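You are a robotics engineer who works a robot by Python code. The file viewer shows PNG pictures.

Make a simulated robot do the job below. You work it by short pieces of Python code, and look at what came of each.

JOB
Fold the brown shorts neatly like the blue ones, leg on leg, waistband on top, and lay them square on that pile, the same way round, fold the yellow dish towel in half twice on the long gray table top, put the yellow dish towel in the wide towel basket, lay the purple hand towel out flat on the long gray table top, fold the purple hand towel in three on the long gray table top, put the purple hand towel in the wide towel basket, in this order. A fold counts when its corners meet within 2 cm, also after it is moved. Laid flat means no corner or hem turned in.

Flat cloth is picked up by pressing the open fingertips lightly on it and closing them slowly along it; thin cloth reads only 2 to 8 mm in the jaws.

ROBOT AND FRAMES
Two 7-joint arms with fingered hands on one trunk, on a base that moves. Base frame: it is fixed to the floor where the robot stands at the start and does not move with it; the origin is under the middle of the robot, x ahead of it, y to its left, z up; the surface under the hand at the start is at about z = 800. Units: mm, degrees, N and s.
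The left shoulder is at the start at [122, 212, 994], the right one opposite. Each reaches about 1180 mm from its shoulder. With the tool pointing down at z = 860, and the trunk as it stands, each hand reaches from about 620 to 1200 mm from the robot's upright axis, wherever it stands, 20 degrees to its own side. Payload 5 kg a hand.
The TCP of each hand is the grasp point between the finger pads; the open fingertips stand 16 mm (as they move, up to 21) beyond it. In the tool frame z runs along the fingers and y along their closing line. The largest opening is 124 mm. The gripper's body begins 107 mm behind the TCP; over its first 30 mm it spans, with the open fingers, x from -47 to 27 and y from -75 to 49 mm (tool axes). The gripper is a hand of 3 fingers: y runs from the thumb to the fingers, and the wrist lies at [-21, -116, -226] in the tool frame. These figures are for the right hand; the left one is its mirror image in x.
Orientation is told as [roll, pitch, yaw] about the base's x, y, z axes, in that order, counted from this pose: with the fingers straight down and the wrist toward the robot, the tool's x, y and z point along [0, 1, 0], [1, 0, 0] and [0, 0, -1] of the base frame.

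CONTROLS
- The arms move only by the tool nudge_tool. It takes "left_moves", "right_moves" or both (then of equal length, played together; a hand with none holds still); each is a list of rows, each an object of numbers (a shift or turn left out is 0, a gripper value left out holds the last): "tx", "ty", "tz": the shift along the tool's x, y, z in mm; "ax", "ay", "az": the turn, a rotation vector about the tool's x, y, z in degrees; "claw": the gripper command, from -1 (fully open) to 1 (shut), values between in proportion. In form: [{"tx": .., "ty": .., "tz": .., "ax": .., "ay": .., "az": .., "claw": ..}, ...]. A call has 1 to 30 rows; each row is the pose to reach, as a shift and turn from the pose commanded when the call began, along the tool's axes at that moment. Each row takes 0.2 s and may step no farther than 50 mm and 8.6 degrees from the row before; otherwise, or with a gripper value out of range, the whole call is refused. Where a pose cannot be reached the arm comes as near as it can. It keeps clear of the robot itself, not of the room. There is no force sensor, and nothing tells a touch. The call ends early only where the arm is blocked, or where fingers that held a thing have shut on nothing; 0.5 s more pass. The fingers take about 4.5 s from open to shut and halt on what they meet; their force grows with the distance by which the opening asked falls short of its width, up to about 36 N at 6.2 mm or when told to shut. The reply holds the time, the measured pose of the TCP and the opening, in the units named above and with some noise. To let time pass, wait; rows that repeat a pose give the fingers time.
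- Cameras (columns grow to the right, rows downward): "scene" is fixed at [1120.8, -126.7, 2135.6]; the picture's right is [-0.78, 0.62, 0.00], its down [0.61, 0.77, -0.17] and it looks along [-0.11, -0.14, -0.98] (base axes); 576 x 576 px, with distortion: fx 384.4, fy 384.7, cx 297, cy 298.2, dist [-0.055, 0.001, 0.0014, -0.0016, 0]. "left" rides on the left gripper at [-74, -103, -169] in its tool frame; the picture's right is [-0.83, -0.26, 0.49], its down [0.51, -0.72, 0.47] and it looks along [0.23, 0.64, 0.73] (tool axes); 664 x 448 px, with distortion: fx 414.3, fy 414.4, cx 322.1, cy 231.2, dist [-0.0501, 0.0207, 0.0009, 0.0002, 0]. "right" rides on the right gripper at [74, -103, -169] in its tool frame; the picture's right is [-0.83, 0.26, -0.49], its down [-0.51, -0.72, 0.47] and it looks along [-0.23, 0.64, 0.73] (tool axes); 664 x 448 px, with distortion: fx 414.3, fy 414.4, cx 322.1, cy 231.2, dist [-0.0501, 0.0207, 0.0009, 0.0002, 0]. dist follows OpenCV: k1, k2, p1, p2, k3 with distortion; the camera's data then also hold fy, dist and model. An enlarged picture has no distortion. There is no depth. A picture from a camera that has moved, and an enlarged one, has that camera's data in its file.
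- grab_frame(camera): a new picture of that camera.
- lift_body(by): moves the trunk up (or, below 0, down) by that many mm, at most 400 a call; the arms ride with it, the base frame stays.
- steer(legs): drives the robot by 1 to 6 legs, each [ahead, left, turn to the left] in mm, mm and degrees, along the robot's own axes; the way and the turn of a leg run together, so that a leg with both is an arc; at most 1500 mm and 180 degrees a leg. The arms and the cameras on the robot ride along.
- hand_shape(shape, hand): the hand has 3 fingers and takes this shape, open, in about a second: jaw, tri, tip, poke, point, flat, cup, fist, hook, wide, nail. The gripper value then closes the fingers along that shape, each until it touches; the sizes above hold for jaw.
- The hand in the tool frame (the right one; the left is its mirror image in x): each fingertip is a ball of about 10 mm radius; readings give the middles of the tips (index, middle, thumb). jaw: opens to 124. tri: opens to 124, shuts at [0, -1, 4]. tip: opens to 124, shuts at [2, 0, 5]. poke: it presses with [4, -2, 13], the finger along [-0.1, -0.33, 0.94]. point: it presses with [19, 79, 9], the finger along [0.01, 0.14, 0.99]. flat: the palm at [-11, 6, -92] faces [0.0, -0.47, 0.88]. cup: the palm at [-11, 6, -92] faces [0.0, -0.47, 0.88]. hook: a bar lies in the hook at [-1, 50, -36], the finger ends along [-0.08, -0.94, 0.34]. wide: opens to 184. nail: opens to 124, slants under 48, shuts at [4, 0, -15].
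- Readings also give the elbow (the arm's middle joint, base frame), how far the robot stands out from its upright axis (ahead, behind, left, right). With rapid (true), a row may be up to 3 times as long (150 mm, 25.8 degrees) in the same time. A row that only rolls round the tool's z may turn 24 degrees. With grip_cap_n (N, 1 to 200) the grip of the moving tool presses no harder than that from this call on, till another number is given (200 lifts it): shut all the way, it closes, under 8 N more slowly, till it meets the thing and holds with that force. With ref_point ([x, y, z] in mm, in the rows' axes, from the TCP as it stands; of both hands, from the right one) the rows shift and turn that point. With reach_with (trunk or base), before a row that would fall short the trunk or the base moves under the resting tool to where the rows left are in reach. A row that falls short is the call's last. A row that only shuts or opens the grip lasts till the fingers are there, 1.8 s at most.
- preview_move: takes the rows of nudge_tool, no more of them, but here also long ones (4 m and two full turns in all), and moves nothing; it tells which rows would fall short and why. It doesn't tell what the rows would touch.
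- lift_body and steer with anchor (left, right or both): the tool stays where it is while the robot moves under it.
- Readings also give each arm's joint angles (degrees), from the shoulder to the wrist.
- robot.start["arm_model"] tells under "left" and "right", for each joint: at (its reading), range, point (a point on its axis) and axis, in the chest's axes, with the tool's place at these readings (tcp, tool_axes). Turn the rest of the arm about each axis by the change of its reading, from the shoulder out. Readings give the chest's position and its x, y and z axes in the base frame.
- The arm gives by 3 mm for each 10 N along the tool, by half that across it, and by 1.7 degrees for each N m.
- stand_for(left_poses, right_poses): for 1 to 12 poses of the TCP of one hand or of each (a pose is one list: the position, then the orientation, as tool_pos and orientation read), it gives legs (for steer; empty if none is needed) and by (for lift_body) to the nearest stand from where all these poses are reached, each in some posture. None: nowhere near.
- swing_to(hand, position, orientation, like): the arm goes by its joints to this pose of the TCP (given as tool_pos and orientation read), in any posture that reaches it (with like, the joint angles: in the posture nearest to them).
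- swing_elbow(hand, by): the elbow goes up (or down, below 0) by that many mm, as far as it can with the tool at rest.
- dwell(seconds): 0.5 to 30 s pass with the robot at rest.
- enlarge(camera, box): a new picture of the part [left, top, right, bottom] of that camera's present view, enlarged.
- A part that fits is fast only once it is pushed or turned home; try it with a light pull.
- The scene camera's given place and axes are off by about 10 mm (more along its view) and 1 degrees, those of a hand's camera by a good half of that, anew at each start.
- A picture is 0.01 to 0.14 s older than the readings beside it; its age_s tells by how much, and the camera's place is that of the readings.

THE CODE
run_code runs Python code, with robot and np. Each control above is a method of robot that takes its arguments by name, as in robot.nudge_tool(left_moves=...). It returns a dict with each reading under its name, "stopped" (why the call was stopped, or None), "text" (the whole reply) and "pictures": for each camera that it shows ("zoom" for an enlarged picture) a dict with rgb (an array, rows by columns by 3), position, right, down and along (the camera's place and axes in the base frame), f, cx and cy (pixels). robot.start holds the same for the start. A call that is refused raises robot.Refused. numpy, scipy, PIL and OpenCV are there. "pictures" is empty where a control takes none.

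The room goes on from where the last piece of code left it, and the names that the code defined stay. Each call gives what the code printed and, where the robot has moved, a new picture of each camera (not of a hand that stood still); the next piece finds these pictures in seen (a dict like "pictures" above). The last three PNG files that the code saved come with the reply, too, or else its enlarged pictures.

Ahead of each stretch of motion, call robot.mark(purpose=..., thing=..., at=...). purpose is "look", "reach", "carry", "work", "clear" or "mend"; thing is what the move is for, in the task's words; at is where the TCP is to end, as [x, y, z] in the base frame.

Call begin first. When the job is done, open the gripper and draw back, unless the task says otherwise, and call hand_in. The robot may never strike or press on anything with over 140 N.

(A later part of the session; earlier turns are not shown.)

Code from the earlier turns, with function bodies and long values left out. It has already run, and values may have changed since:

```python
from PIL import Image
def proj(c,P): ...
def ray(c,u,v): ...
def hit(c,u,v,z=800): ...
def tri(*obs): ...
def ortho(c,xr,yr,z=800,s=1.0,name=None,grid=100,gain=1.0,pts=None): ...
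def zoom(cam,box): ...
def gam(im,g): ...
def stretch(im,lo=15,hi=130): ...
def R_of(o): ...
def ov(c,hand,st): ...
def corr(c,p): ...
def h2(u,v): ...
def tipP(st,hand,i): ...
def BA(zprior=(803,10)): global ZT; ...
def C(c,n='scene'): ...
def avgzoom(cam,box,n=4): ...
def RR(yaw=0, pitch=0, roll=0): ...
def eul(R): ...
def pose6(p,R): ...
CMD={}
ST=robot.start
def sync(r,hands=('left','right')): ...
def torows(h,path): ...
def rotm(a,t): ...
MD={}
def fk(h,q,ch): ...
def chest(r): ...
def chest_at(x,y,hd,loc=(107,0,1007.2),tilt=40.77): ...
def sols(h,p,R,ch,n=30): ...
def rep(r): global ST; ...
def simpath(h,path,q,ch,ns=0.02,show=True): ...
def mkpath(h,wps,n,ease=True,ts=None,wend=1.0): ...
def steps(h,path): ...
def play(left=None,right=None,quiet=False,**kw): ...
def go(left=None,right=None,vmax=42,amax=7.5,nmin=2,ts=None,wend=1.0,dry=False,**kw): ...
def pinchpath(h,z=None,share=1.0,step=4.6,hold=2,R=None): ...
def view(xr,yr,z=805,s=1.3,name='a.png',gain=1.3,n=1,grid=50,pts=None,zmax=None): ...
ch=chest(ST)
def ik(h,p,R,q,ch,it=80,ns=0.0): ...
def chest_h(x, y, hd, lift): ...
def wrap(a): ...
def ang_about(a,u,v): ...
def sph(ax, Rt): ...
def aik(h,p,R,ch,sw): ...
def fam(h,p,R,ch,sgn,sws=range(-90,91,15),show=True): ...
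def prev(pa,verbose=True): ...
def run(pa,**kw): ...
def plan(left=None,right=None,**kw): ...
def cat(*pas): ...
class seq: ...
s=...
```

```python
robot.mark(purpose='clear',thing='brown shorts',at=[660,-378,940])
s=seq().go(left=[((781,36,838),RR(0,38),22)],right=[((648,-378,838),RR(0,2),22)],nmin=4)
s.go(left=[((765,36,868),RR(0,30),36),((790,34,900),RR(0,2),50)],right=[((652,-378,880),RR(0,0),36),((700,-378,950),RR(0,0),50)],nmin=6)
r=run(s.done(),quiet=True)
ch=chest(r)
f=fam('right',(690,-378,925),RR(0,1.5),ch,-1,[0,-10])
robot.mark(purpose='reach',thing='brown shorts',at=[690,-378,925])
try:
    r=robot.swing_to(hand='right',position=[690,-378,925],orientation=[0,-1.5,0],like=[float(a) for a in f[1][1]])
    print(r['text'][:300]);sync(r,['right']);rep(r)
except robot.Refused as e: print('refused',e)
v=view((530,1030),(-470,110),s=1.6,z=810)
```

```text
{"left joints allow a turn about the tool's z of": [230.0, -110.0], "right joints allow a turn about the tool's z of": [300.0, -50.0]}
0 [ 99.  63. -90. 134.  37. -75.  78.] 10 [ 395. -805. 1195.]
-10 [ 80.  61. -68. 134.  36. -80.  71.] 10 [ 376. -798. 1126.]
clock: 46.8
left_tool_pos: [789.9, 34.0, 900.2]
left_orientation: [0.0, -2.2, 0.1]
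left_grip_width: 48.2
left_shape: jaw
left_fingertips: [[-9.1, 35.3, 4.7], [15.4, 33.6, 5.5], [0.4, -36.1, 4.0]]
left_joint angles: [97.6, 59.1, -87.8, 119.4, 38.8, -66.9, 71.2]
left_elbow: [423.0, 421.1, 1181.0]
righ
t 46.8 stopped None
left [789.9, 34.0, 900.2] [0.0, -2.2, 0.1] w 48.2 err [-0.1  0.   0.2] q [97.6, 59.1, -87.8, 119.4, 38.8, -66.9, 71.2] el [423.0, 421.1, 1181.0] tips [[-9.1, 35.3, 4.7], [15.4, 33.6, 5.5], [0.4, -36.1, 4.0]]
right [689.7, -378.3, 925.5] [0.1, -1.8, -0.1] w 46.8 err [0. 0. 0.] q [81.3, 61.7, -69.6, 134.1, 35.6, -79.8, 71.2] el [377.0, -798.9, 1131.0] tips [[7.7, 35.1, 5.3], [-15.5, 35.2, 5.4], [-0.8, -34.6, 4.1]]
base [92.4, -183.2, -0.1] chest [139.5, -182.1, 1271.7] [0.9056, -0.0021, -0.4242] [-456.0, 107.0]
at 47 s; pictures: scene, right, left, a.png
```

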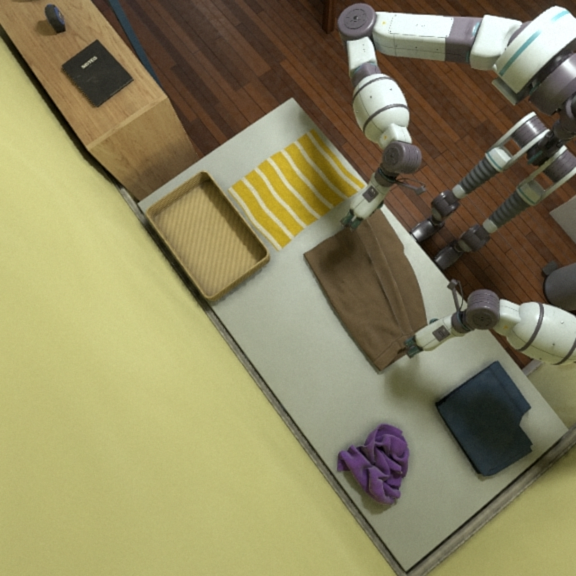

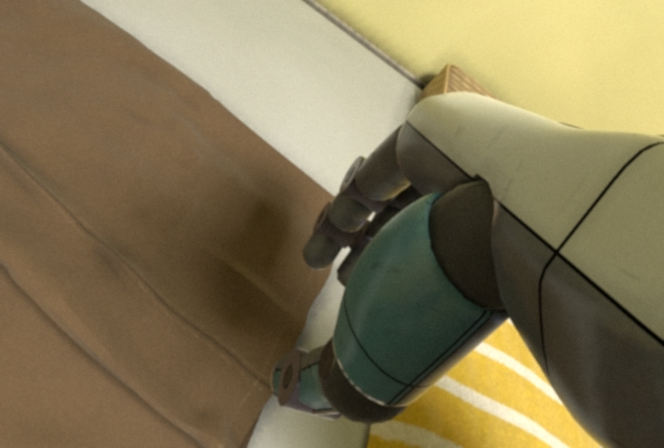

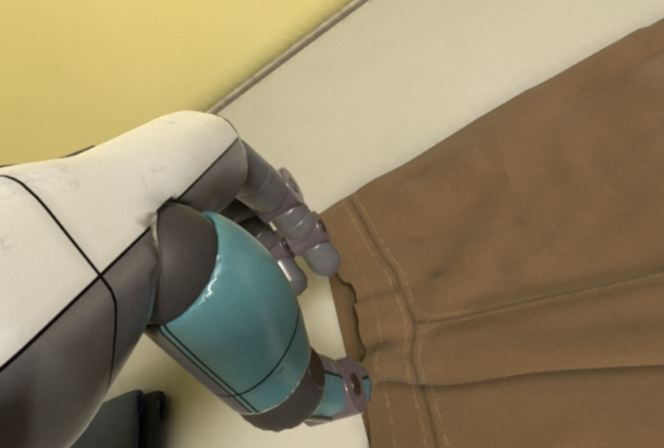

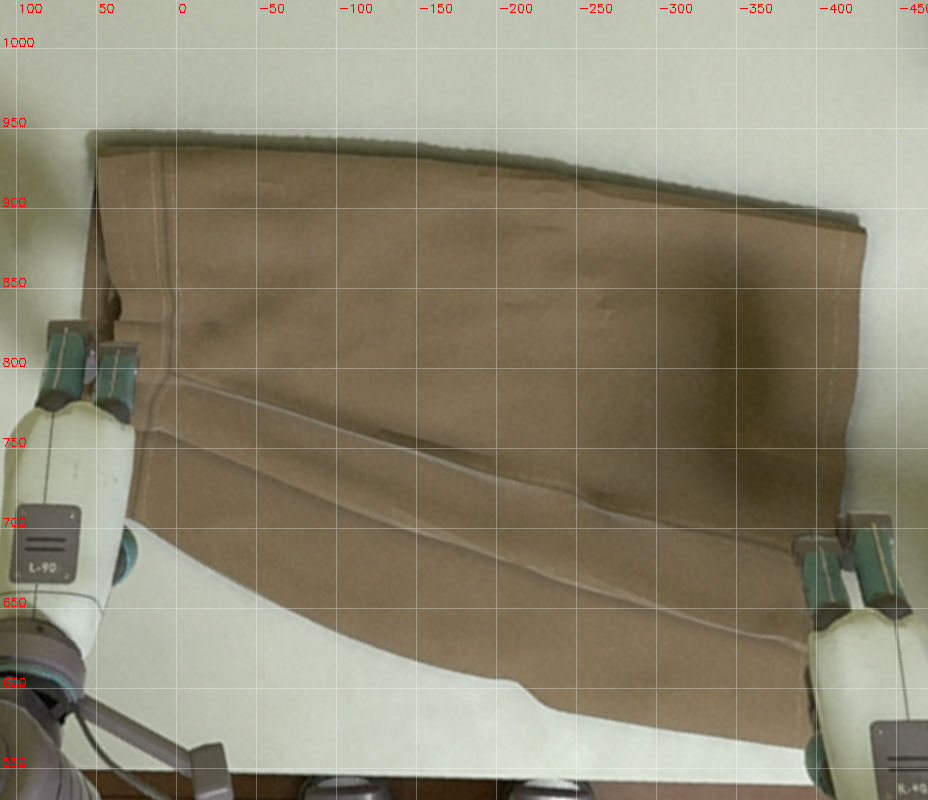

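```python
def hview(h,xr,yr,z,s=3,gain=1.5,grid=25,pts=None):
    c=C(robot.grab_frame(camera=h)['pictures'][h],h)
    P=np.array([[x,y,z] for x in xr for y in yr]);uv=proj(c,P)
    lo=np.clip(uv.min(0),0,[664,448]);hi=np.clip(uv.max(0),0,[664,448])
    if (hi-lo).min()>20 and (hi-lo)[0]<500: c=C(zoom(h,[int(lo[0]),int(lo[1]),int(hi[0]),int(hi[1])]),h)
    return ortho(c,xr,yr,z=z,s=s,gain=gain,grid=grid,pts=pts)
a=hview('left',(720,960),(-120,90),810);b=hview('right',(600,840),(-440,-230),808)
Image.fromarray(np.hstack([a,b])).save('a.png')
```

```text
at 47 s; pictures: a.png
```

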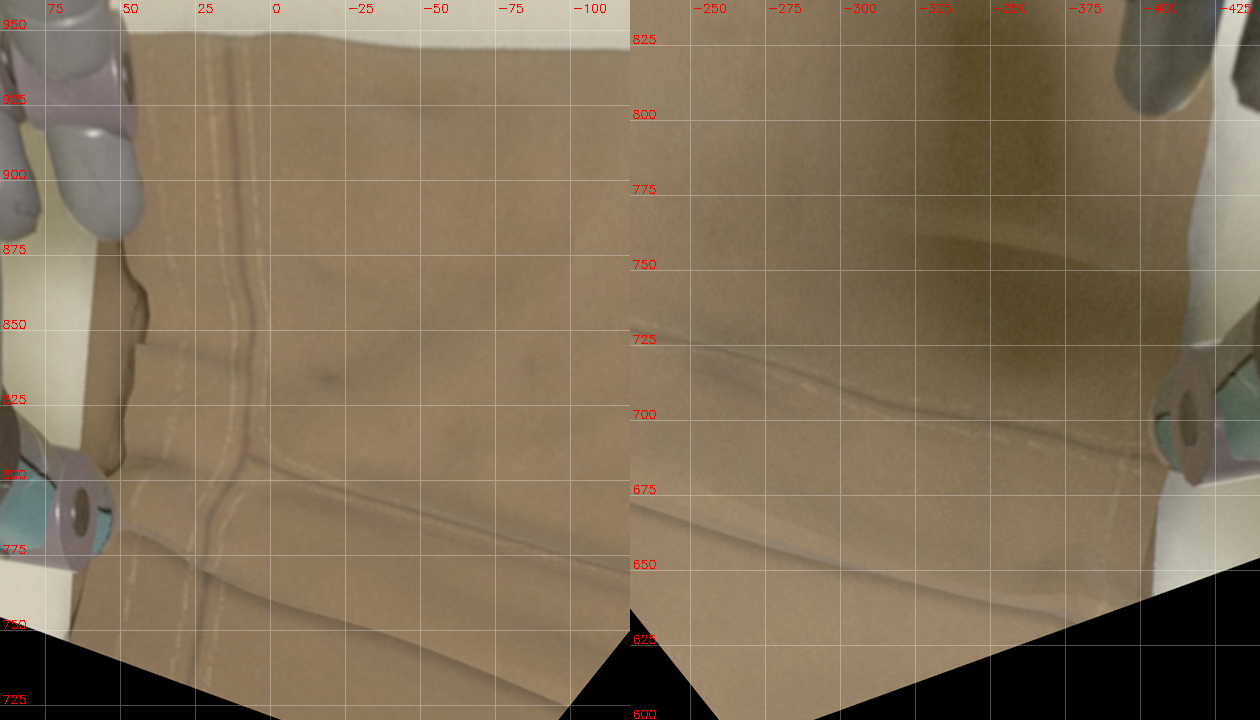

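```python
def pinchpath(h,z=None,share=0.0,step=4.6,hold=2,R=None,sink=1.0):
    p0,R0_,w0=CMD[h];R=R0_ if R is None else R
    y=R[:,1].copy();y[2]=0;y/=np.linalg.norm(y)
    n=int(np.ceil(w0/step));out=[];p0=p0.copy()
    if z is not None:p0[2]=z
    out.append((p0,R,w0))
    for i in range(1,n+1):
        w=w0*(1-i/n);out.append((p0-y*share*(w0-max(w,4))/2-np.array([0,0,sink*i/n]),R,w))
    return out+[out[-1]]*hold
def pad(pa):
    n=max(len(p) for p in pa.values());return {h:p+[p[-1]]*(n-len(p)) for h,p in pa.items()}
def zfor(h,give=3.3):
    e=ST[h+'_tool_pos'][2]-CMD[h][0][2];return CMD[h][0][2]+(e-give),e
robot.mark(purpose='mend',thing='brown shorts',at=[693,-372,818])
s=seq().go(left=[((806,14,838),RR(0,1.5),43)],right=[((693,-372,836),RR(0,1.5),47)],vmax=35)
s.go(left=[((806,14,821),RR(0,1.5),43)],right=[((693,-372,817),RR(0,1.5),47)],vmax=8)
r=run(s.done())
a=gam(zoom('left',[220,200,440,420])['rgb'],1.5);b=gam(zoom('right',[200,200,420,420])['rgb'],1.5)
Image.fromarray(np.hstack([a,b])).save('a.png')
```

```text
{"left joints allow a turn about the tool's z of": [220.0, -110.0], "right joints allow a turn about the tool's z of": [90.0, -240.0]}
t 48.6 stopped None
left [806.2, 14.2, 823.0] [0.3, -1.9, 0.2] w 44.0 err [0.2 0.2 2. ] q [92.4, 53.9, -90.1, 112.9, 32.2, -63.4, 74.2] el [446.0, 394.0, 1143.9] tips [[-9.5, 31.5, 5.1], [14.6, 31.0, 5.3], [0.3, -31.8, 3.4]]
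right [692.7, -371.9, 818.5] [0.0, -1.0, 0.0] w 46.7 err [-0.3  0.1  1.5] q [73.5, 58.6, -74.3, 127.6, 24.8, -73.1, 73.4] el [371.1, -785.0, 1086.1] tips [[7.5, 33.3, 5.2], [-15.7, 33.1, 4.8], [-0.1, -34.6, 4.6]]
base [92.4, -183.2, -0.1] chest [139.0, -182.1, 1272.2] [0.9062, -0.0022, -0.4228] [-456.0, 107.0]
at 49 s; pictures: scene, right, left, a.png
```

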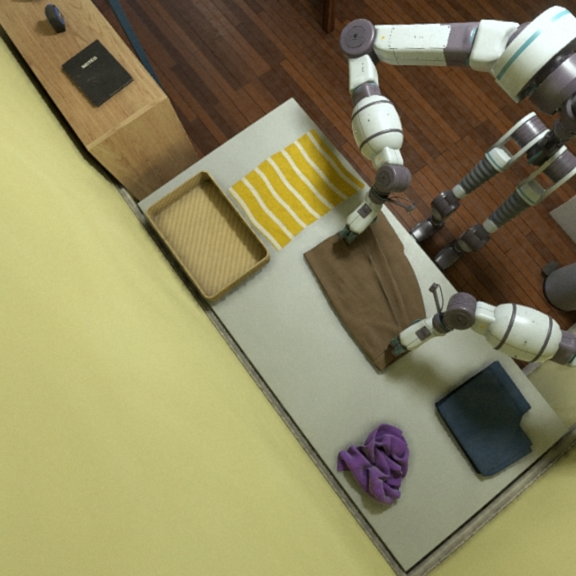

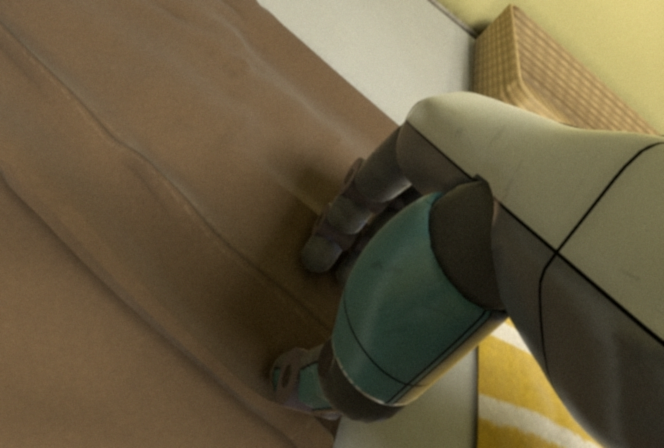

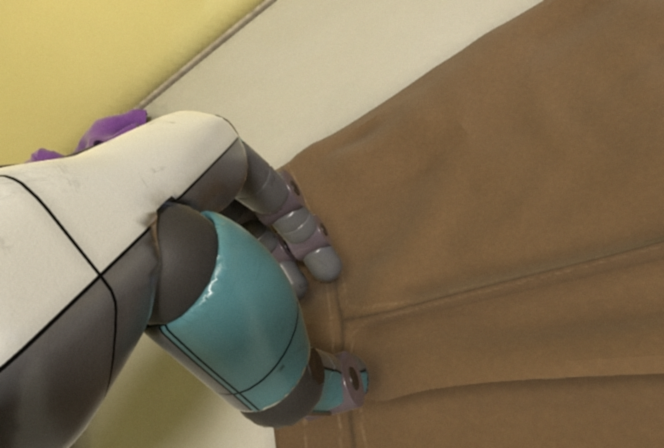

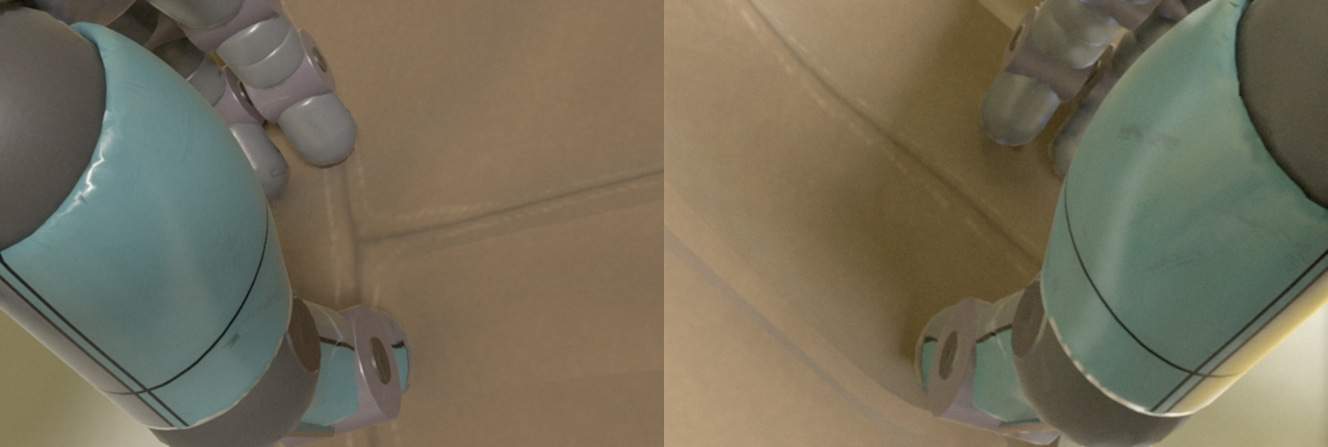

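```python
r=run(pad({'left':pinchpath('left',819.5),'right':pinchpath('right',815)}))
r=run(plan(left=[((790,16,843),RR(0,6),0),((760,22,848),RR(0,16),0)],right=[((675,-371,843),RR(0,6),0),((632,-368,850),RR(0,16),0)],vmax=18,ts=[.45,1]))
v=view((530,1030),(-470,110),s=1.6,z=810)
```

```text
{"left joints allow a turn about the tool's z of": [220.0, -110.0], "right joints allow a turn about the tool's z of": [90.0, -240.0]}
t 53.0 stopped None
left [805.5, 13.4, 821.2] [-0.1, -1.8, 0.0] w 7.6 err [-0.5 -0.6  2.7] q [92.2, 54.0, -90.0, 112.8, 32.4, -62.9, 74.1] el [445.0, 395.0, 1142.9] tips [[-3.7, 15.4, 4.3], [15.8, 9.4, 3.1], [0.1, -7.0, 1.3]]
right [692.4, -371.4, 817.7] [0.1, -1.3, 0.0] w 8.6 err [-0.6  0.6  3.7] q [73.2, 58.6, -74.3, 127.6, 24.3, -72.9, 73.6] el [370.1, -785.0, 1085.0] tips [[13.0, 12.1, 4.4], [-15.2, 12.4, 3.9], [3.0, -5.7, 1.3]]
base [92.4, -183.2, -0.1] chest [138.5, -182.0, 1272.1] [0.9063, -0.0022, -0.4226] [-456.0, 107.0]
{"left joints allow a turn about the tool's z of": [60.0, -90.0], "right joints allow a turn about the tool's z of": [40.0, -290.0]}
t 55.1 stopped None
left [759.1, 20.1, 848.4] [-0.3, -16.2, 0.2] w 5.0 err [-0.9 -1.9  0.4] q [86.7, 60.5, -90.1, 125.6, 9.2, -65.4, 86.6] el [394.0, 428.1, 1136.9] tips [[-9.4, 15.5, 4.6], [16.5, 9.4, 2.9], [-3.9, -5.7, 0.3]]
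right [632.2, -366.9, 850.0] [0.1, -15.8, 0.3] w 1.1 err [ 0.2  1.1 -0. ] q [66.1, 63.7, -76.8, 140.7, 0.1, -76.0, 84.0] el [322.0, -808.0, 1085.1] tips [[9.8, 8.1, 4.1], [-17.3, 13.1, 6.0], [-5.1, -2.7, 0.4]]
base [92.4, -183.2, -0.1] chest [139.9, -182.3, 1272.2] [0.9059, -0.0021, -0.4235] [-456.0, 107.0]
at 55 s; pictures: scene, right, left, a.png
```

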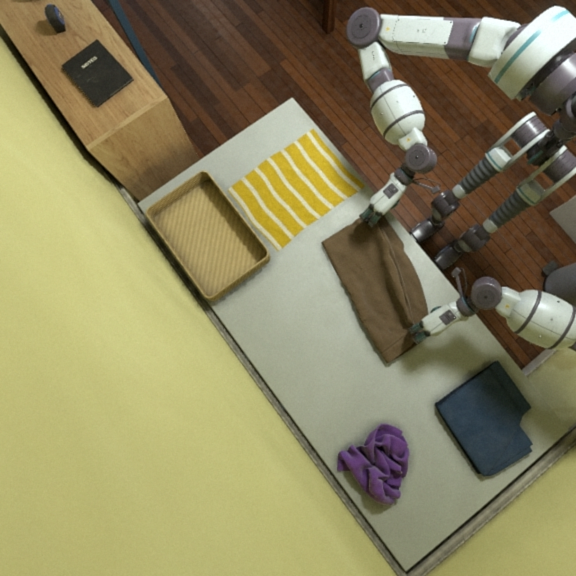

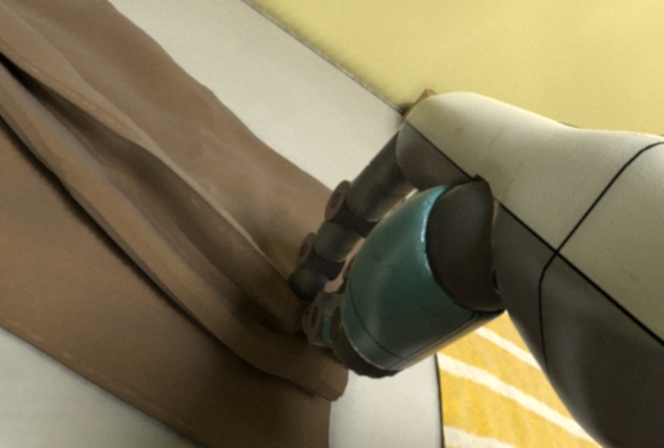

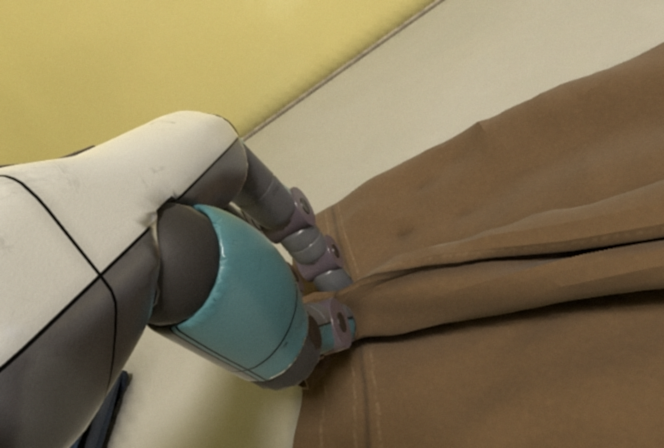

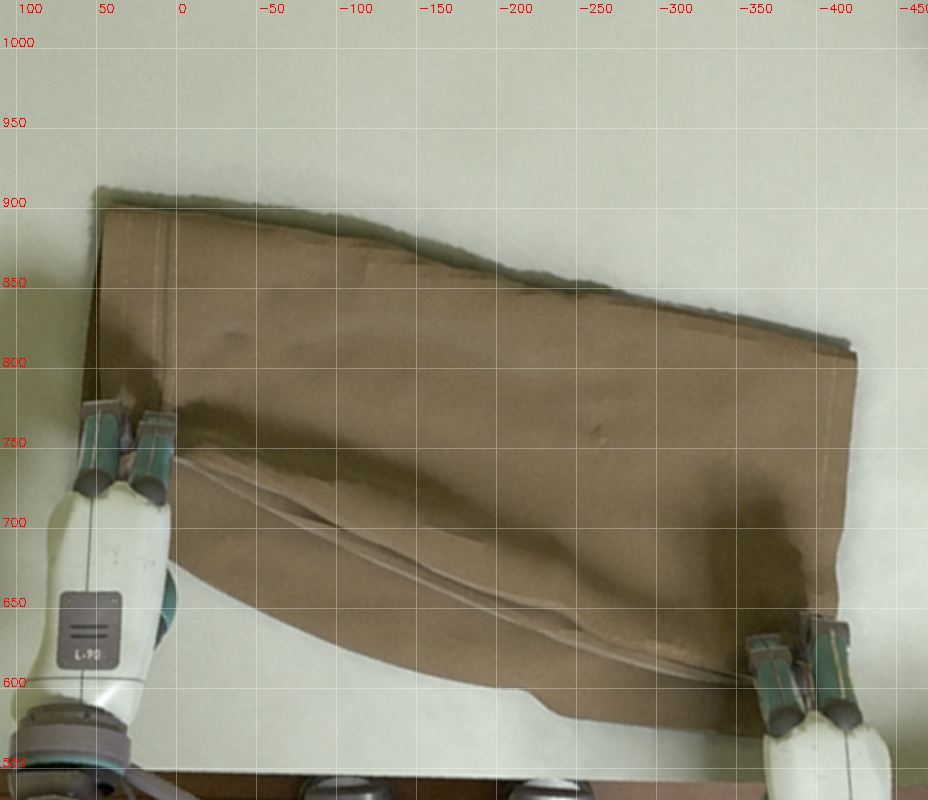

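```python
a=avgzoom('scene',[315,195,405,285],2);b=avgzoom('scene',[360,290,450,380],2)
Image.fromarray(np.hstack([stretch(a['rgb'],20,170),stretch(b['rgb'],20,170)])).save('a.png')
zl=zoom('left',[240,170,664,448]);zr=zoom('right',[0,170,424,448])
Image.fromarray(np.hstack([stretch(zl['rgb'],10,160),stretch(zr['rgb'],10,150)])).save('b.png')
print(CMD, robot.preview_move(left_moves=[{}],right_moves=[{}])['text'])
```

```text
{'left': (array([760.,  22., 848.]), array([[-0.  ,  0.96,  0.28],
       [ 1.  ,  0.  ,  0.  ],
       [-0.  ,  0.28, -0.96]]), np.float64(0.0)), 'right': (array([ 632., -368.,  850.]), array([[-0.  ,  0.96,  0.28],
       [ 1.  ,  0.  ,  0.  ],
       [-0.  ,  0.28, -0.96]]), np.float64(0.0))} every row is in reach
left fingertips at the last pose, as now bent (base frame): [[776.0, 12.0, 847.0], [769.0, 38.0, 848.0], [754.0, 18.0, 845.0]]
right fingertips at the last pose, as now bent (base frame): [[641.0, -358.0, 848.0], [646.0, -385.0, 848.0], [629.0, -373.0, 849.0]]
at 55 s; pictures: scene, a.png, b.png
```

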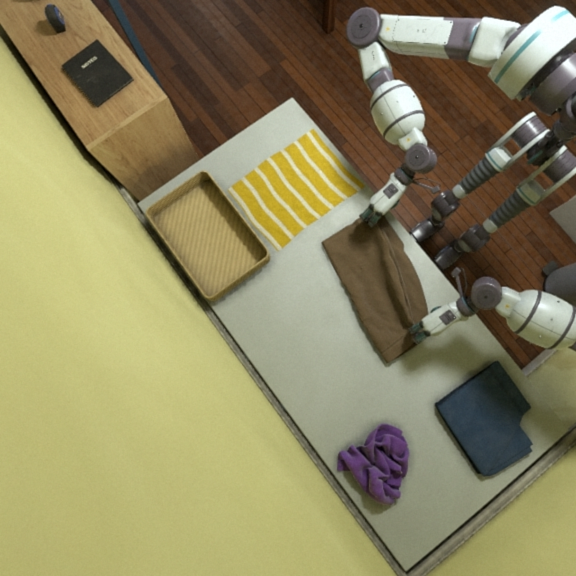

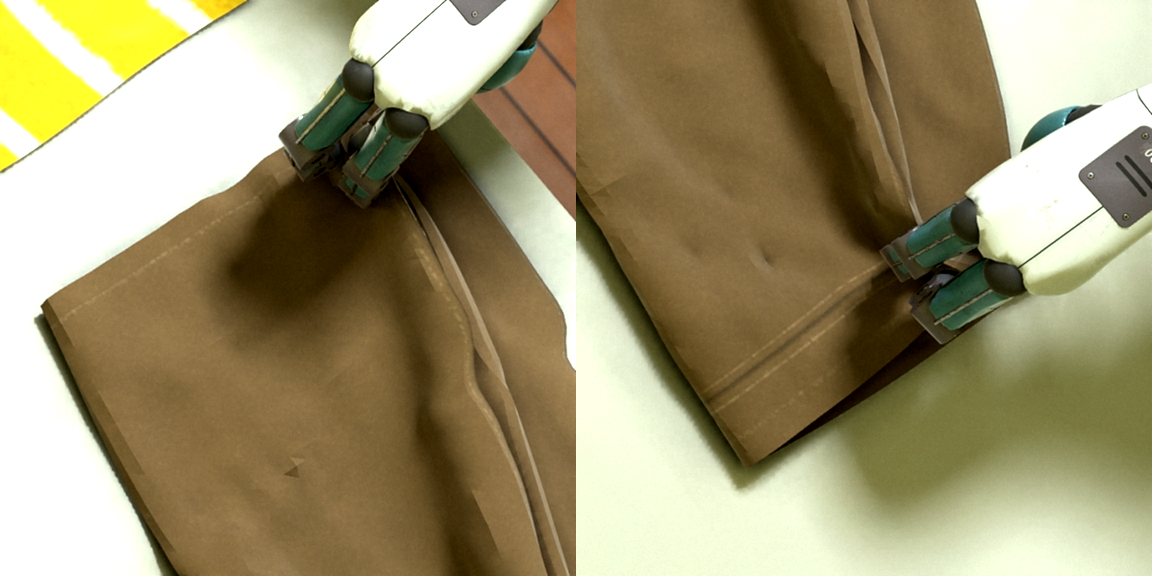

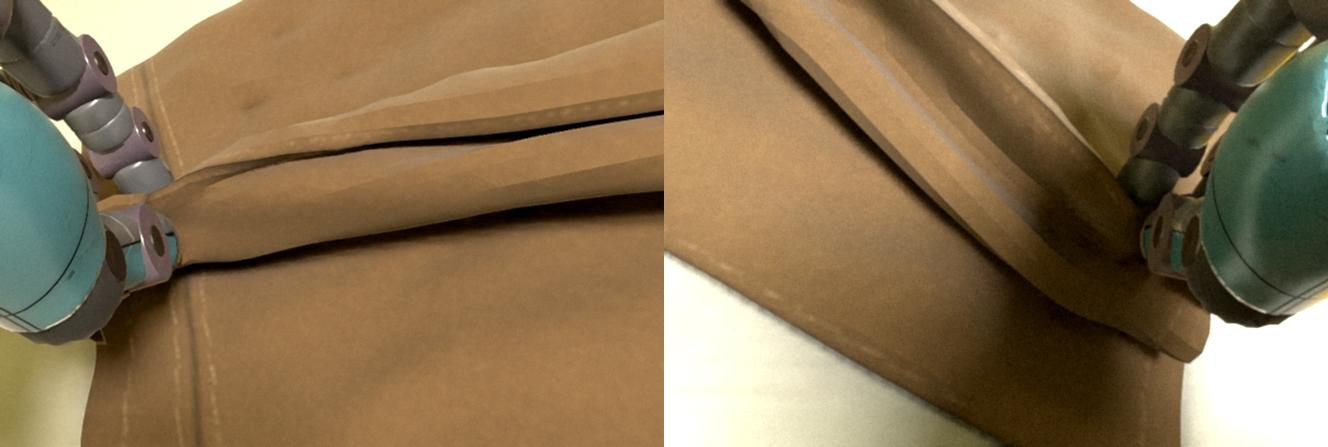

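```python
robot.mark(purpose='mend',thing='brown shorts',at=[850,-374,1020])
r=run(plan(left=[((810,22,890),RR(0,12),0),((885,20,928),RR(0,8),0)],right=[((730,-370,935),RR(0,12),0),((855,-374,1020),RR(0,8),0)],vmax=30,ts=[.45,1]))
v=view((530,1030),(-470,110),s=1.6,z=806)
a=avgzoom('scene',[275,215,385,325],2);b=avgzoom('scene',[335,295,425,385],2)
Image.fromarray(np.hstack([stretch(a['rgb'],10,150),stretch(b['rgb'],10,150)])).save('b.png')
```

```text
{"left joints allow a turn about the tool's z of": [220.0, -120.0], "right joints allow a turn about the tool's z of": [110.0, -220.0]}
t 58.3 stopped None
left [885.7, 19.8, 929.1] [0.1, -8.2, 0.1] w 4.8 err [ 0.7 -0.2  1.1] q [100.0, 52.7, -86.6, 108.9, 36.9, -63.2, 68.8] el [467.1, 388.0, 1183.0] tips [[-9.4, 15.5, 4.6], [16.5, 9.4, 2.9], [-3.9, -5.7, 0.3]]
right [856.8, -372.1, 1018.4] [-0.2, -7.6, 0.3] w 0.0 err [ 1.8  1.9 -1.6] q [91.1, 51.4, -65.0, 114.9, 41.0, -77.7, 59.1] el [459.1, -748.1, 1145.9] tips [[9.2, 9.1, 3.9], [-14.5, 14.1, 6.0], [-5.2, -3.7, 1.1]]
base [92.4, -183.2, -0.1] chest [140.0, -182.1, 1272.3] [0.9059, -0.0022, -0.4234] [-456.0, 107.0]
at 59 s; pictures: scene, right, left, a.png, b.png
```

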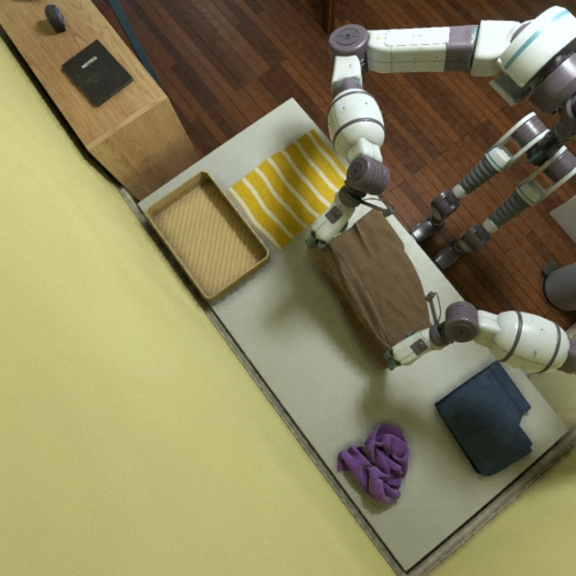

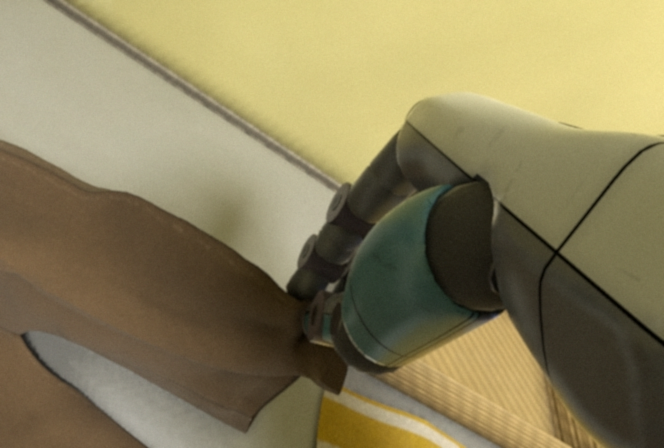

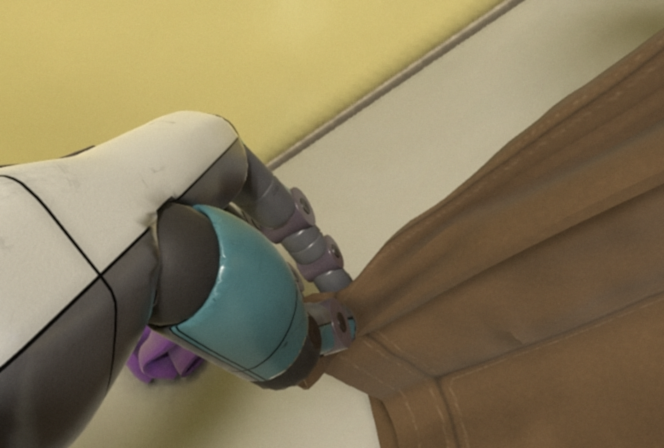

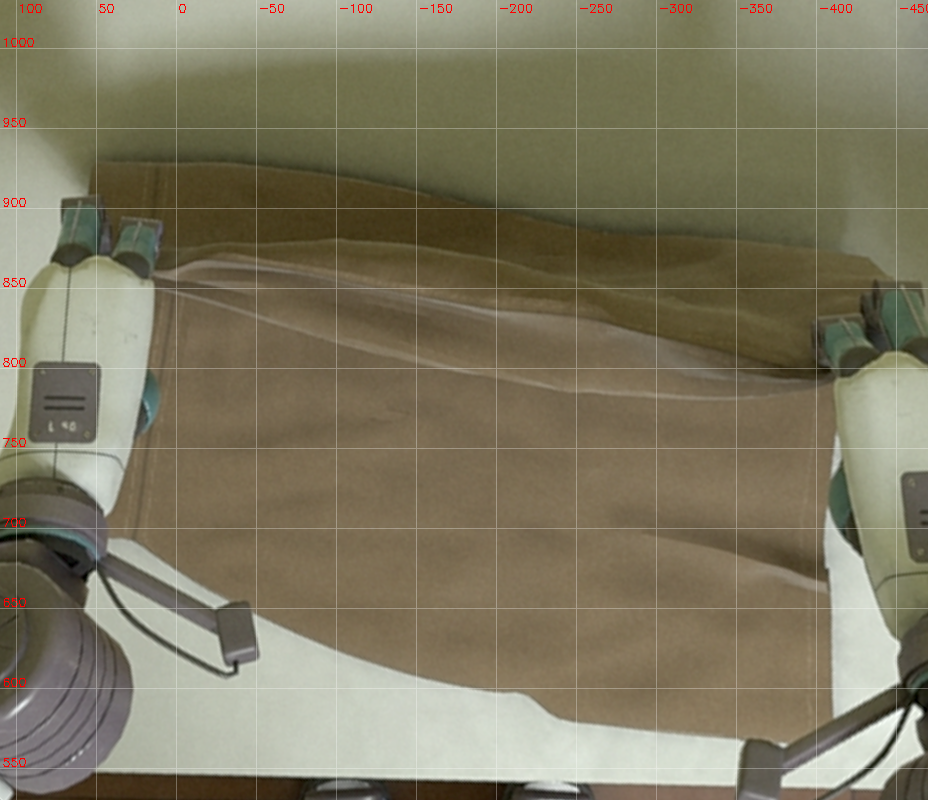

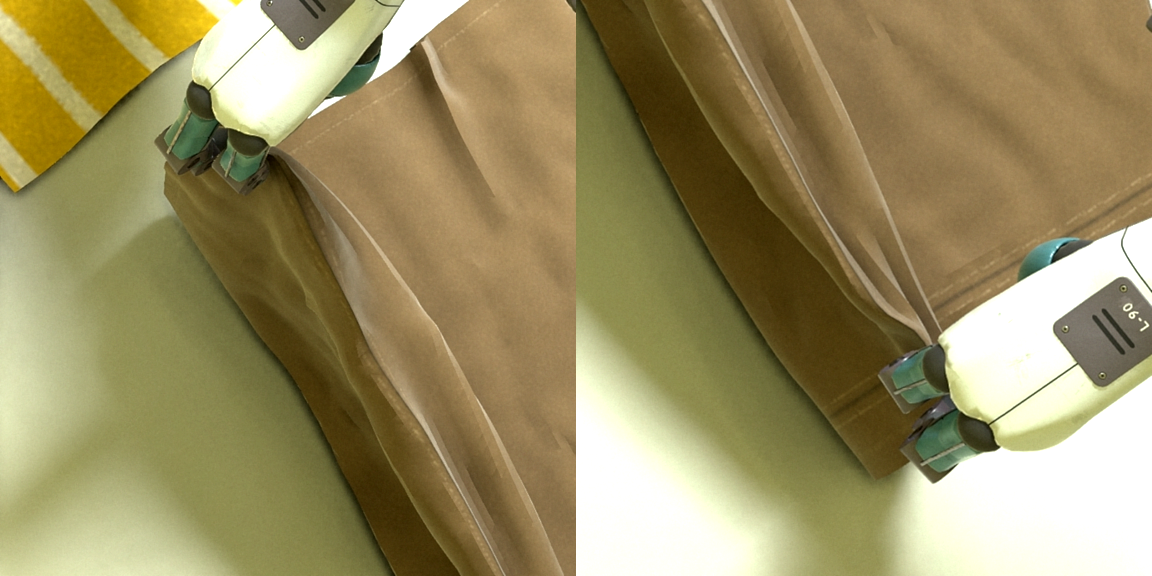

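```python
a=avgzoom('scene',[335,200,385,250],3)
zr=zoom('right',[0,250,400,448]);zl=zoom('left',[270,230,560,448])
Image.fromarray(stretch(a['rgb'],40,190)).save('a.png')
Image.fromarray(np.hstack([stretch(zl['rgb'],10,140),stretch(zr['rgb'],10,130)])).save('b.png')
c=C(zr,'right')
Image.fromarray(np.hstack([ortho(C(zl,'left'),(760,960),(-150,90),z=806,s=3,gain=1.7,grid=25),ortho(c,(760,960),(-470,-180),z=805,s=3,gain=1.7,grid=25)])).save('c.png')
```

```text
at 59 s; pictures: a.png, b.png, c.png
```

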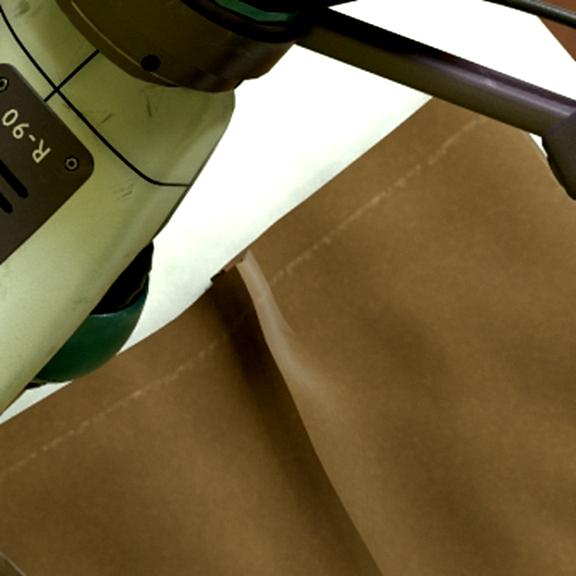

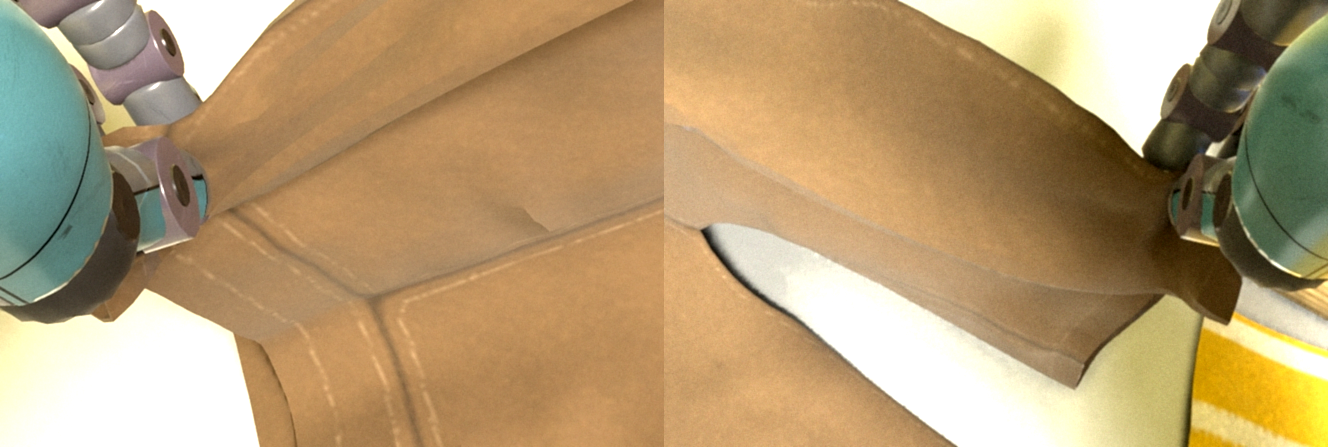

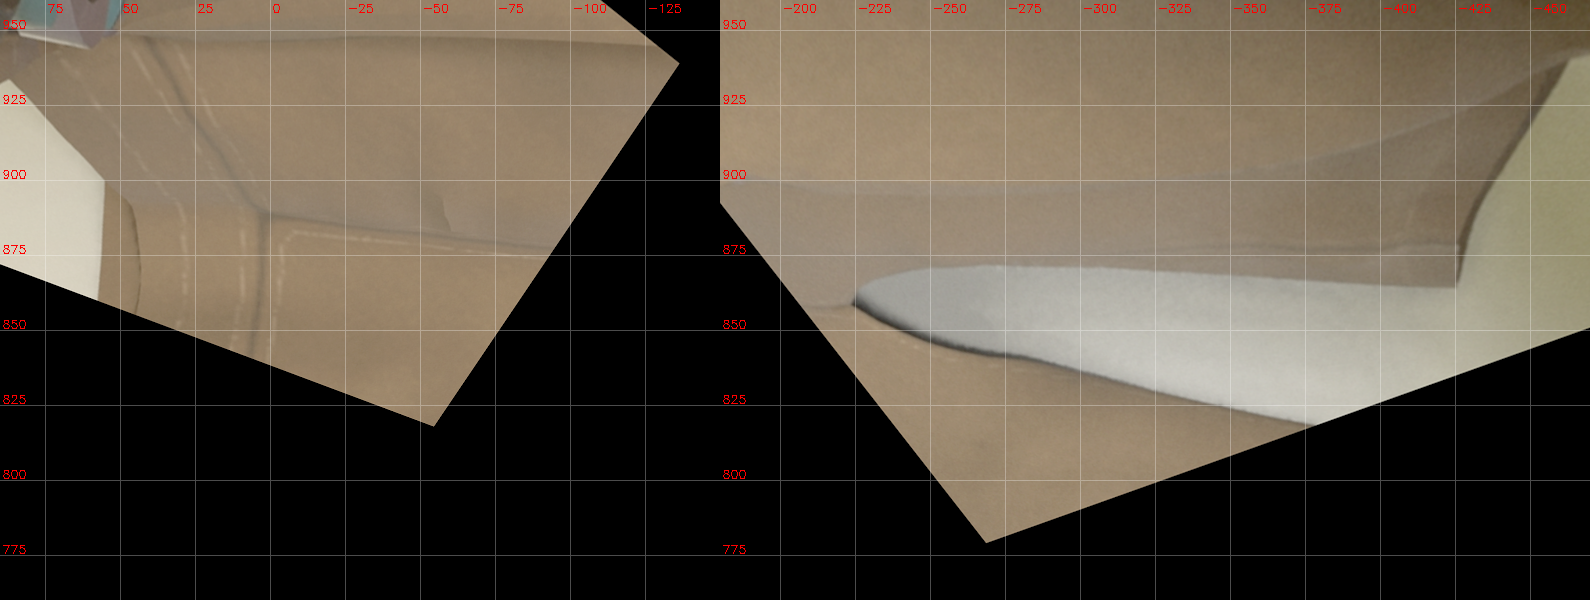

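```python
import time
robot.mark(purpose='mend',thing='brown shorts',at=[1075,-378,850])
s=seq().go(left=[((960,20,895),RR(0,4),0),((1012,20,842),RR(0,0),0)],right=[((975,-376,955),RR(0,4),0),((1075,-378,850),RR(0,0),0)],vmax=30,ts=[.5,1])
s.go(left=[((1018,20,845),RR(0,0),24)],right=[((1082,-378,853),RR(0,0),24)],nmin=4)
s.go(left=[((1020,40,910),RR(0,0,-5),40),((930,200,975),RR(0,0,-35),70),((880,270,985),RR(0,0,-45),90)],right=[((1075,-365,915),RR(0,0),40),((960,-160,950),RR(0,0),62),((885,10,915),RR(0,1.5),76)],ts=[.25,.62,1],nmin=13)
pa=s.done()
def elbows(pa,ch=None,sw=-5,every=3):
    ch=ch or chest(ST)
    for h in pa:
        out=[]
        for p,R,w in pa[h][::every]+[pa[h][-1]]:
            f=fam(h,p,R,ch,-1,[sw],False)
            out.append((int(f[0][2]),int(f[0][3][1])) if f else None)
        print(h,'(margin, elbow y)',out)
elbows(pa);prev(pa)
```

```text
left (margin, elbow y) [(36, 382), (44, 360), (54, 332), (58, 305), (59, 293), (59, 290), (59, 296), (60, 309), (64, 341), (60, 407), (60, 445), (52, 459), (46, 466), (42, 469), (41, 470)]
right (margin, elbow y) [(30, -756), (42, -727), (54, -683), (56, -631), (52, -602), (52, -597), (52, -602), (53, -607), (53, -609), (49, -593), (42, -551), (39, -509), (36, -469), (32, -438), (31, -431)]
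41 rows: every row is in reach
at 59 s; pictures: scene
```

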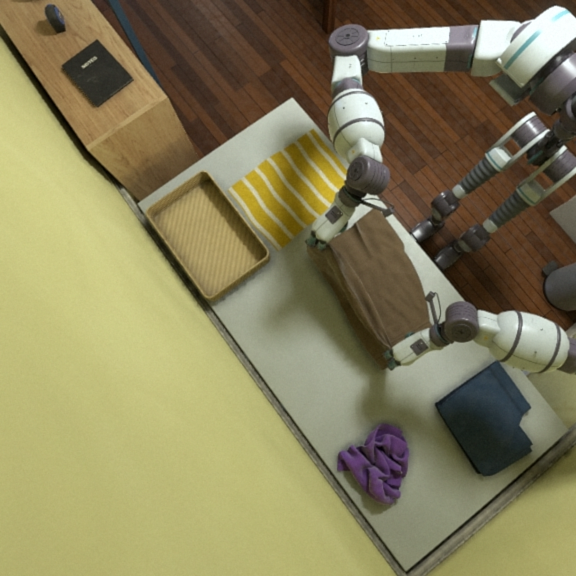

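```python
r=run({h:p[:19] for h,p in pa.items()},quiet=True)
r=run({h:p[19:] for h,p in pa.items()})
v=view((530,1230),(-470,110),s=1.3,z=806)
Image.fromarray(hview('right',(780,1000),(-60,130),807)).save('b.png')
```

```text
{"left joints allow a turn about the tool's z of": [100.0, -120.0], "right joints allow a turn about the tool's z of": [80.0, -60.0]}
{"left joints allow a turn about the tool's z of": [90.0, -150.0], "right joints allow a turn about the tool's z of": [110.0, -150.0]}
t 68.4 stopped None
left [878.9, 269.6, 986.5] [-44.9, -0.1, 0.2] w 90.5 err [-1.1 -0.4  1.5] q [82.6, 71.4, -63.2, 81.5, 124.1, -43.0, 3.0] el [321.9, 472.0, 1178.9] tips [[-8.9, 54.8, 4.8], [15.9, 54.0, 5.2], [0.5, -55.6, 4.0]]
right [884.9, 10.8, 913.1] [-0.1, -1.4, 0.2] w 75.1 err [-0.1  0.8 -1.9] q [93.0, 7.4, -76.8, 84.7, 30.5, -85.6, 71.9] el [604.1, -421.8, 1091.9] tips [[8.7, 46.9, 4.1], [-16.1, 47.3, 5.2], [0.2, -48.1, 3.9]]
base [92.4, -183.2, -0.1] chest [139.7, -182.4, 1272.1] [0.9059, -0.0021, -0.4235] [-456.0, 107.0]
at 68 s; pictures: scene, right, left, a.png, b.png
```

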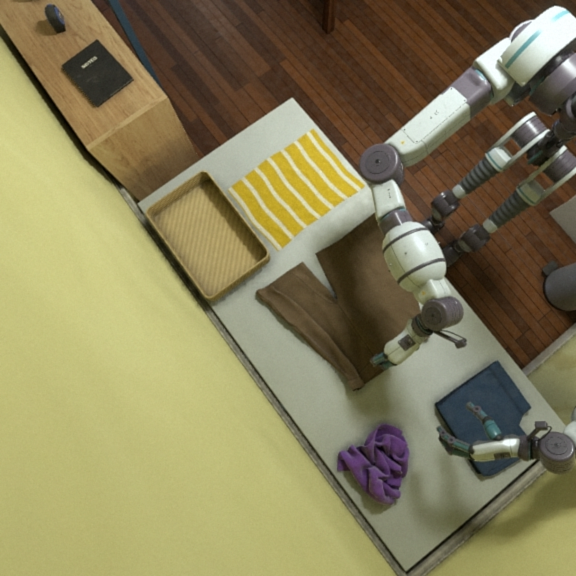

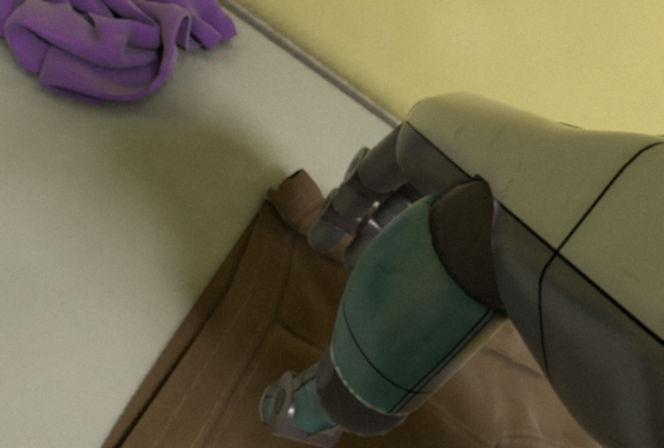

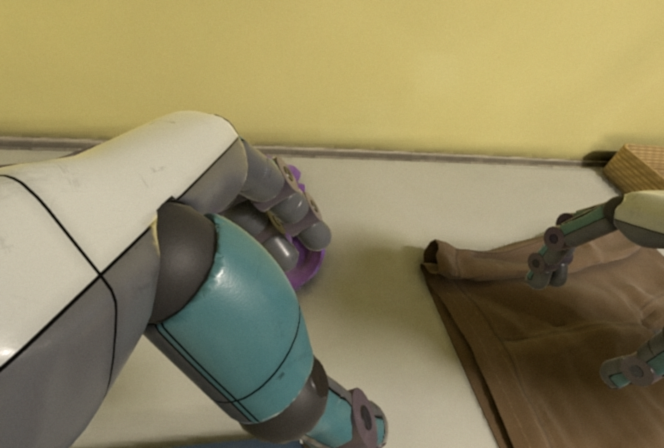

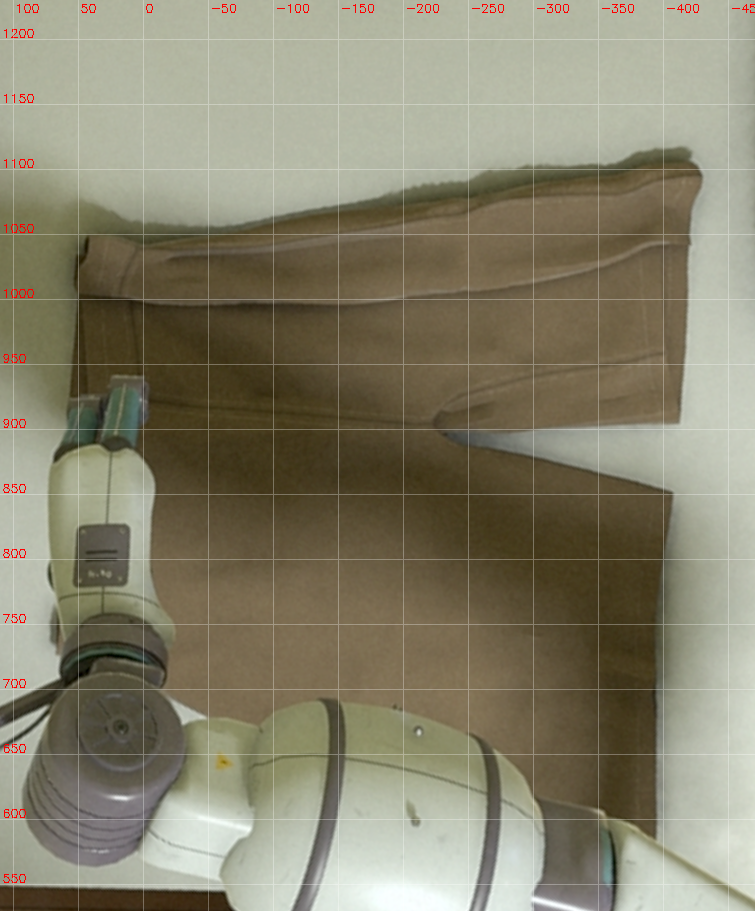

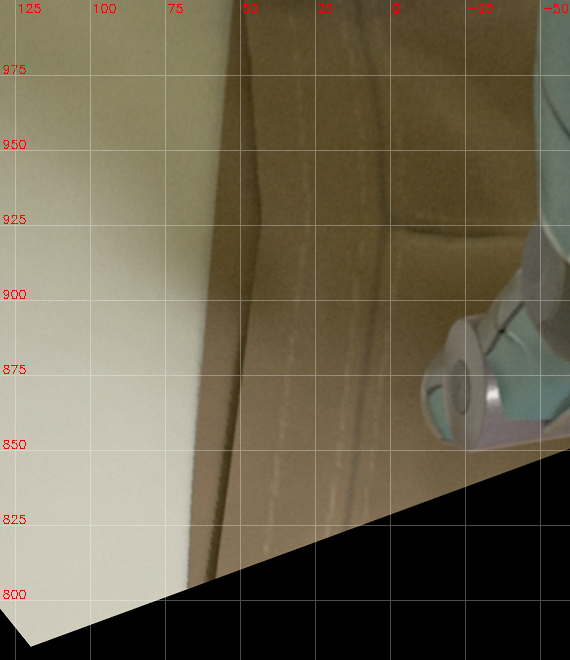

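```python
robot.mark(purpose='reach',thing='brown shorts',at=[925,23,818])
Rg=RR(-4.5,1)
s=seq().go(right=[((925,23,838),Rg,78)],vmax=35).go(right=[((925,23,817),Rg,78)],vmax=9)
r=run(s.done())
e=ST['right_tool_pos'][2]
print('contact z',e)
```

```text
{"right joints allow a turn about the tool's z of": [70.0, -120.0]}
t 70.2 stopped None
left [878.4, 269.6, 986.0] [-44.9, -0.1, 0.2] w 90.5 err [-1.6 -0.4  1. ] q [82.6, 71.4, -63.2, 81.5, 124.2, -42.9, 2.9] el [323.1, 472.2, 1178.9] tips [[-8.9, 54.8, 4.8], [15.9, 54.0, 5.2], [0.5, -55.6, 4.0]]
right [923.5, 23.9, 816.5] [0.1, -0.6, -4.4] w 77.8 err [-1.5  0.9 -0.5] q [89.4, 2.1, -79.7, 69.8, 26.8, -77.3, 74.3] el [592.1, -377.1, 1062.1] tips [[8.5, 48.9, 4.5], [-16.1, 48.5, 4.8], [0.3, -49.7, 3.8]]
base [92.4, -183.2, -0.1] chest [139.1, -182.2, 1272.3] [0.9063, -0.0021, -0.4227] [-456.0, 107.0]
contact z 816.5
at 70 s; pictures: scene, right
```

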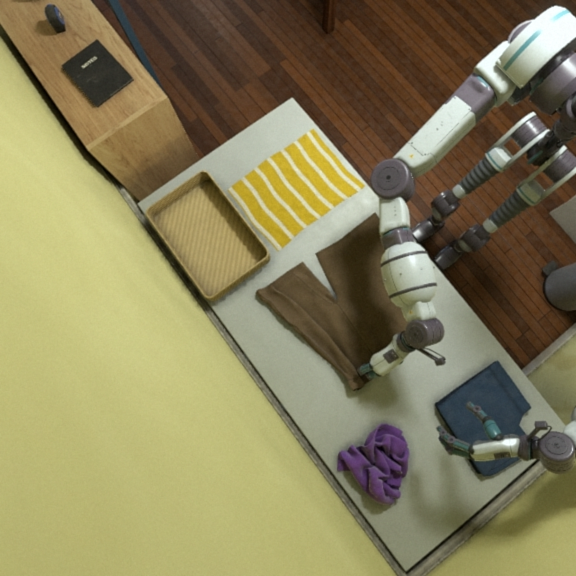

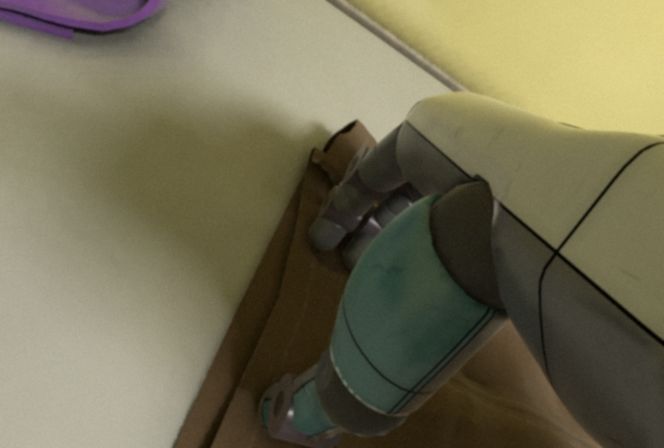

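```python
robot.mark(purpose='work',thing='brown shorts',at=[925,23,815])
r=run({'right':pinchpath('right',814.5,step=5.0)})
def zat(cam,P,half=60,g=1.5):
    c=C(robot.grab_frame(camera=cam)['pictures'][cam],cam);u,v=proj(c,P);H,W=c['rgb'].shape[:2]
    z=zoom(cam,[int(max(0,u-half*W/H)),int(max(0,v-half)),int(min(W,u+half*W/H)),int(min(H,v+half))]);return C(z,cam)
def show(name,*ims,g=1.5):
    ims=[gam(i['rgb'],g) if isinstance(i,dict) else i for i in ims];H=max(i.shape[0] for i in ims)
    Image.fromarray(np.hstack([np.pad(i,((0,H-i.shape[0]),(0,0),(0,0))) for i in ims])).save(name)
show('a.png',zat('left',(925,40,830),60),zat('right',(925,40,830),70),g=1.7)
```

```text
{"right joints allow a turn about the tool's z of": [70.0, -120.0]}
t 77.9 stopped None
left [878.0, 269.7, 986.3] [-44.9, -0.1, 0.2] w 90.5 err [-2.  -0.3  1.3] q [82.6, 71.4, -63.2, 81.5, 124.2, -42.9, 2.9] el [322.1, 472.1, 1179.1] tips [[-8.9, 54.8, 4.8], [15.9, 54.0, 5.2], [0.5, -55.6, 4.0]]
right [923.7, 24.2, 814.6] [0.2, -0.9, -4.4] w 6.7 err [-1.3  1.2  1.1] q [89.2, 2.1, -79.7, 69.8, 26.4, -77.0, 74.5] el [591.0, -377.0, 1061.0] tips [[11.3, 12.6, 4.0], [-16.1, 11.5, 4.4], [1.0, -5.3, -1.0]]
base [92.4, -183.2, -0.1] chest [138.9, -182.2, 1272.3] [0.9063, -0.0019, -0.4226] [-456.0, 107.0]
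at 79 s; pictures: scene, right, a.png
```

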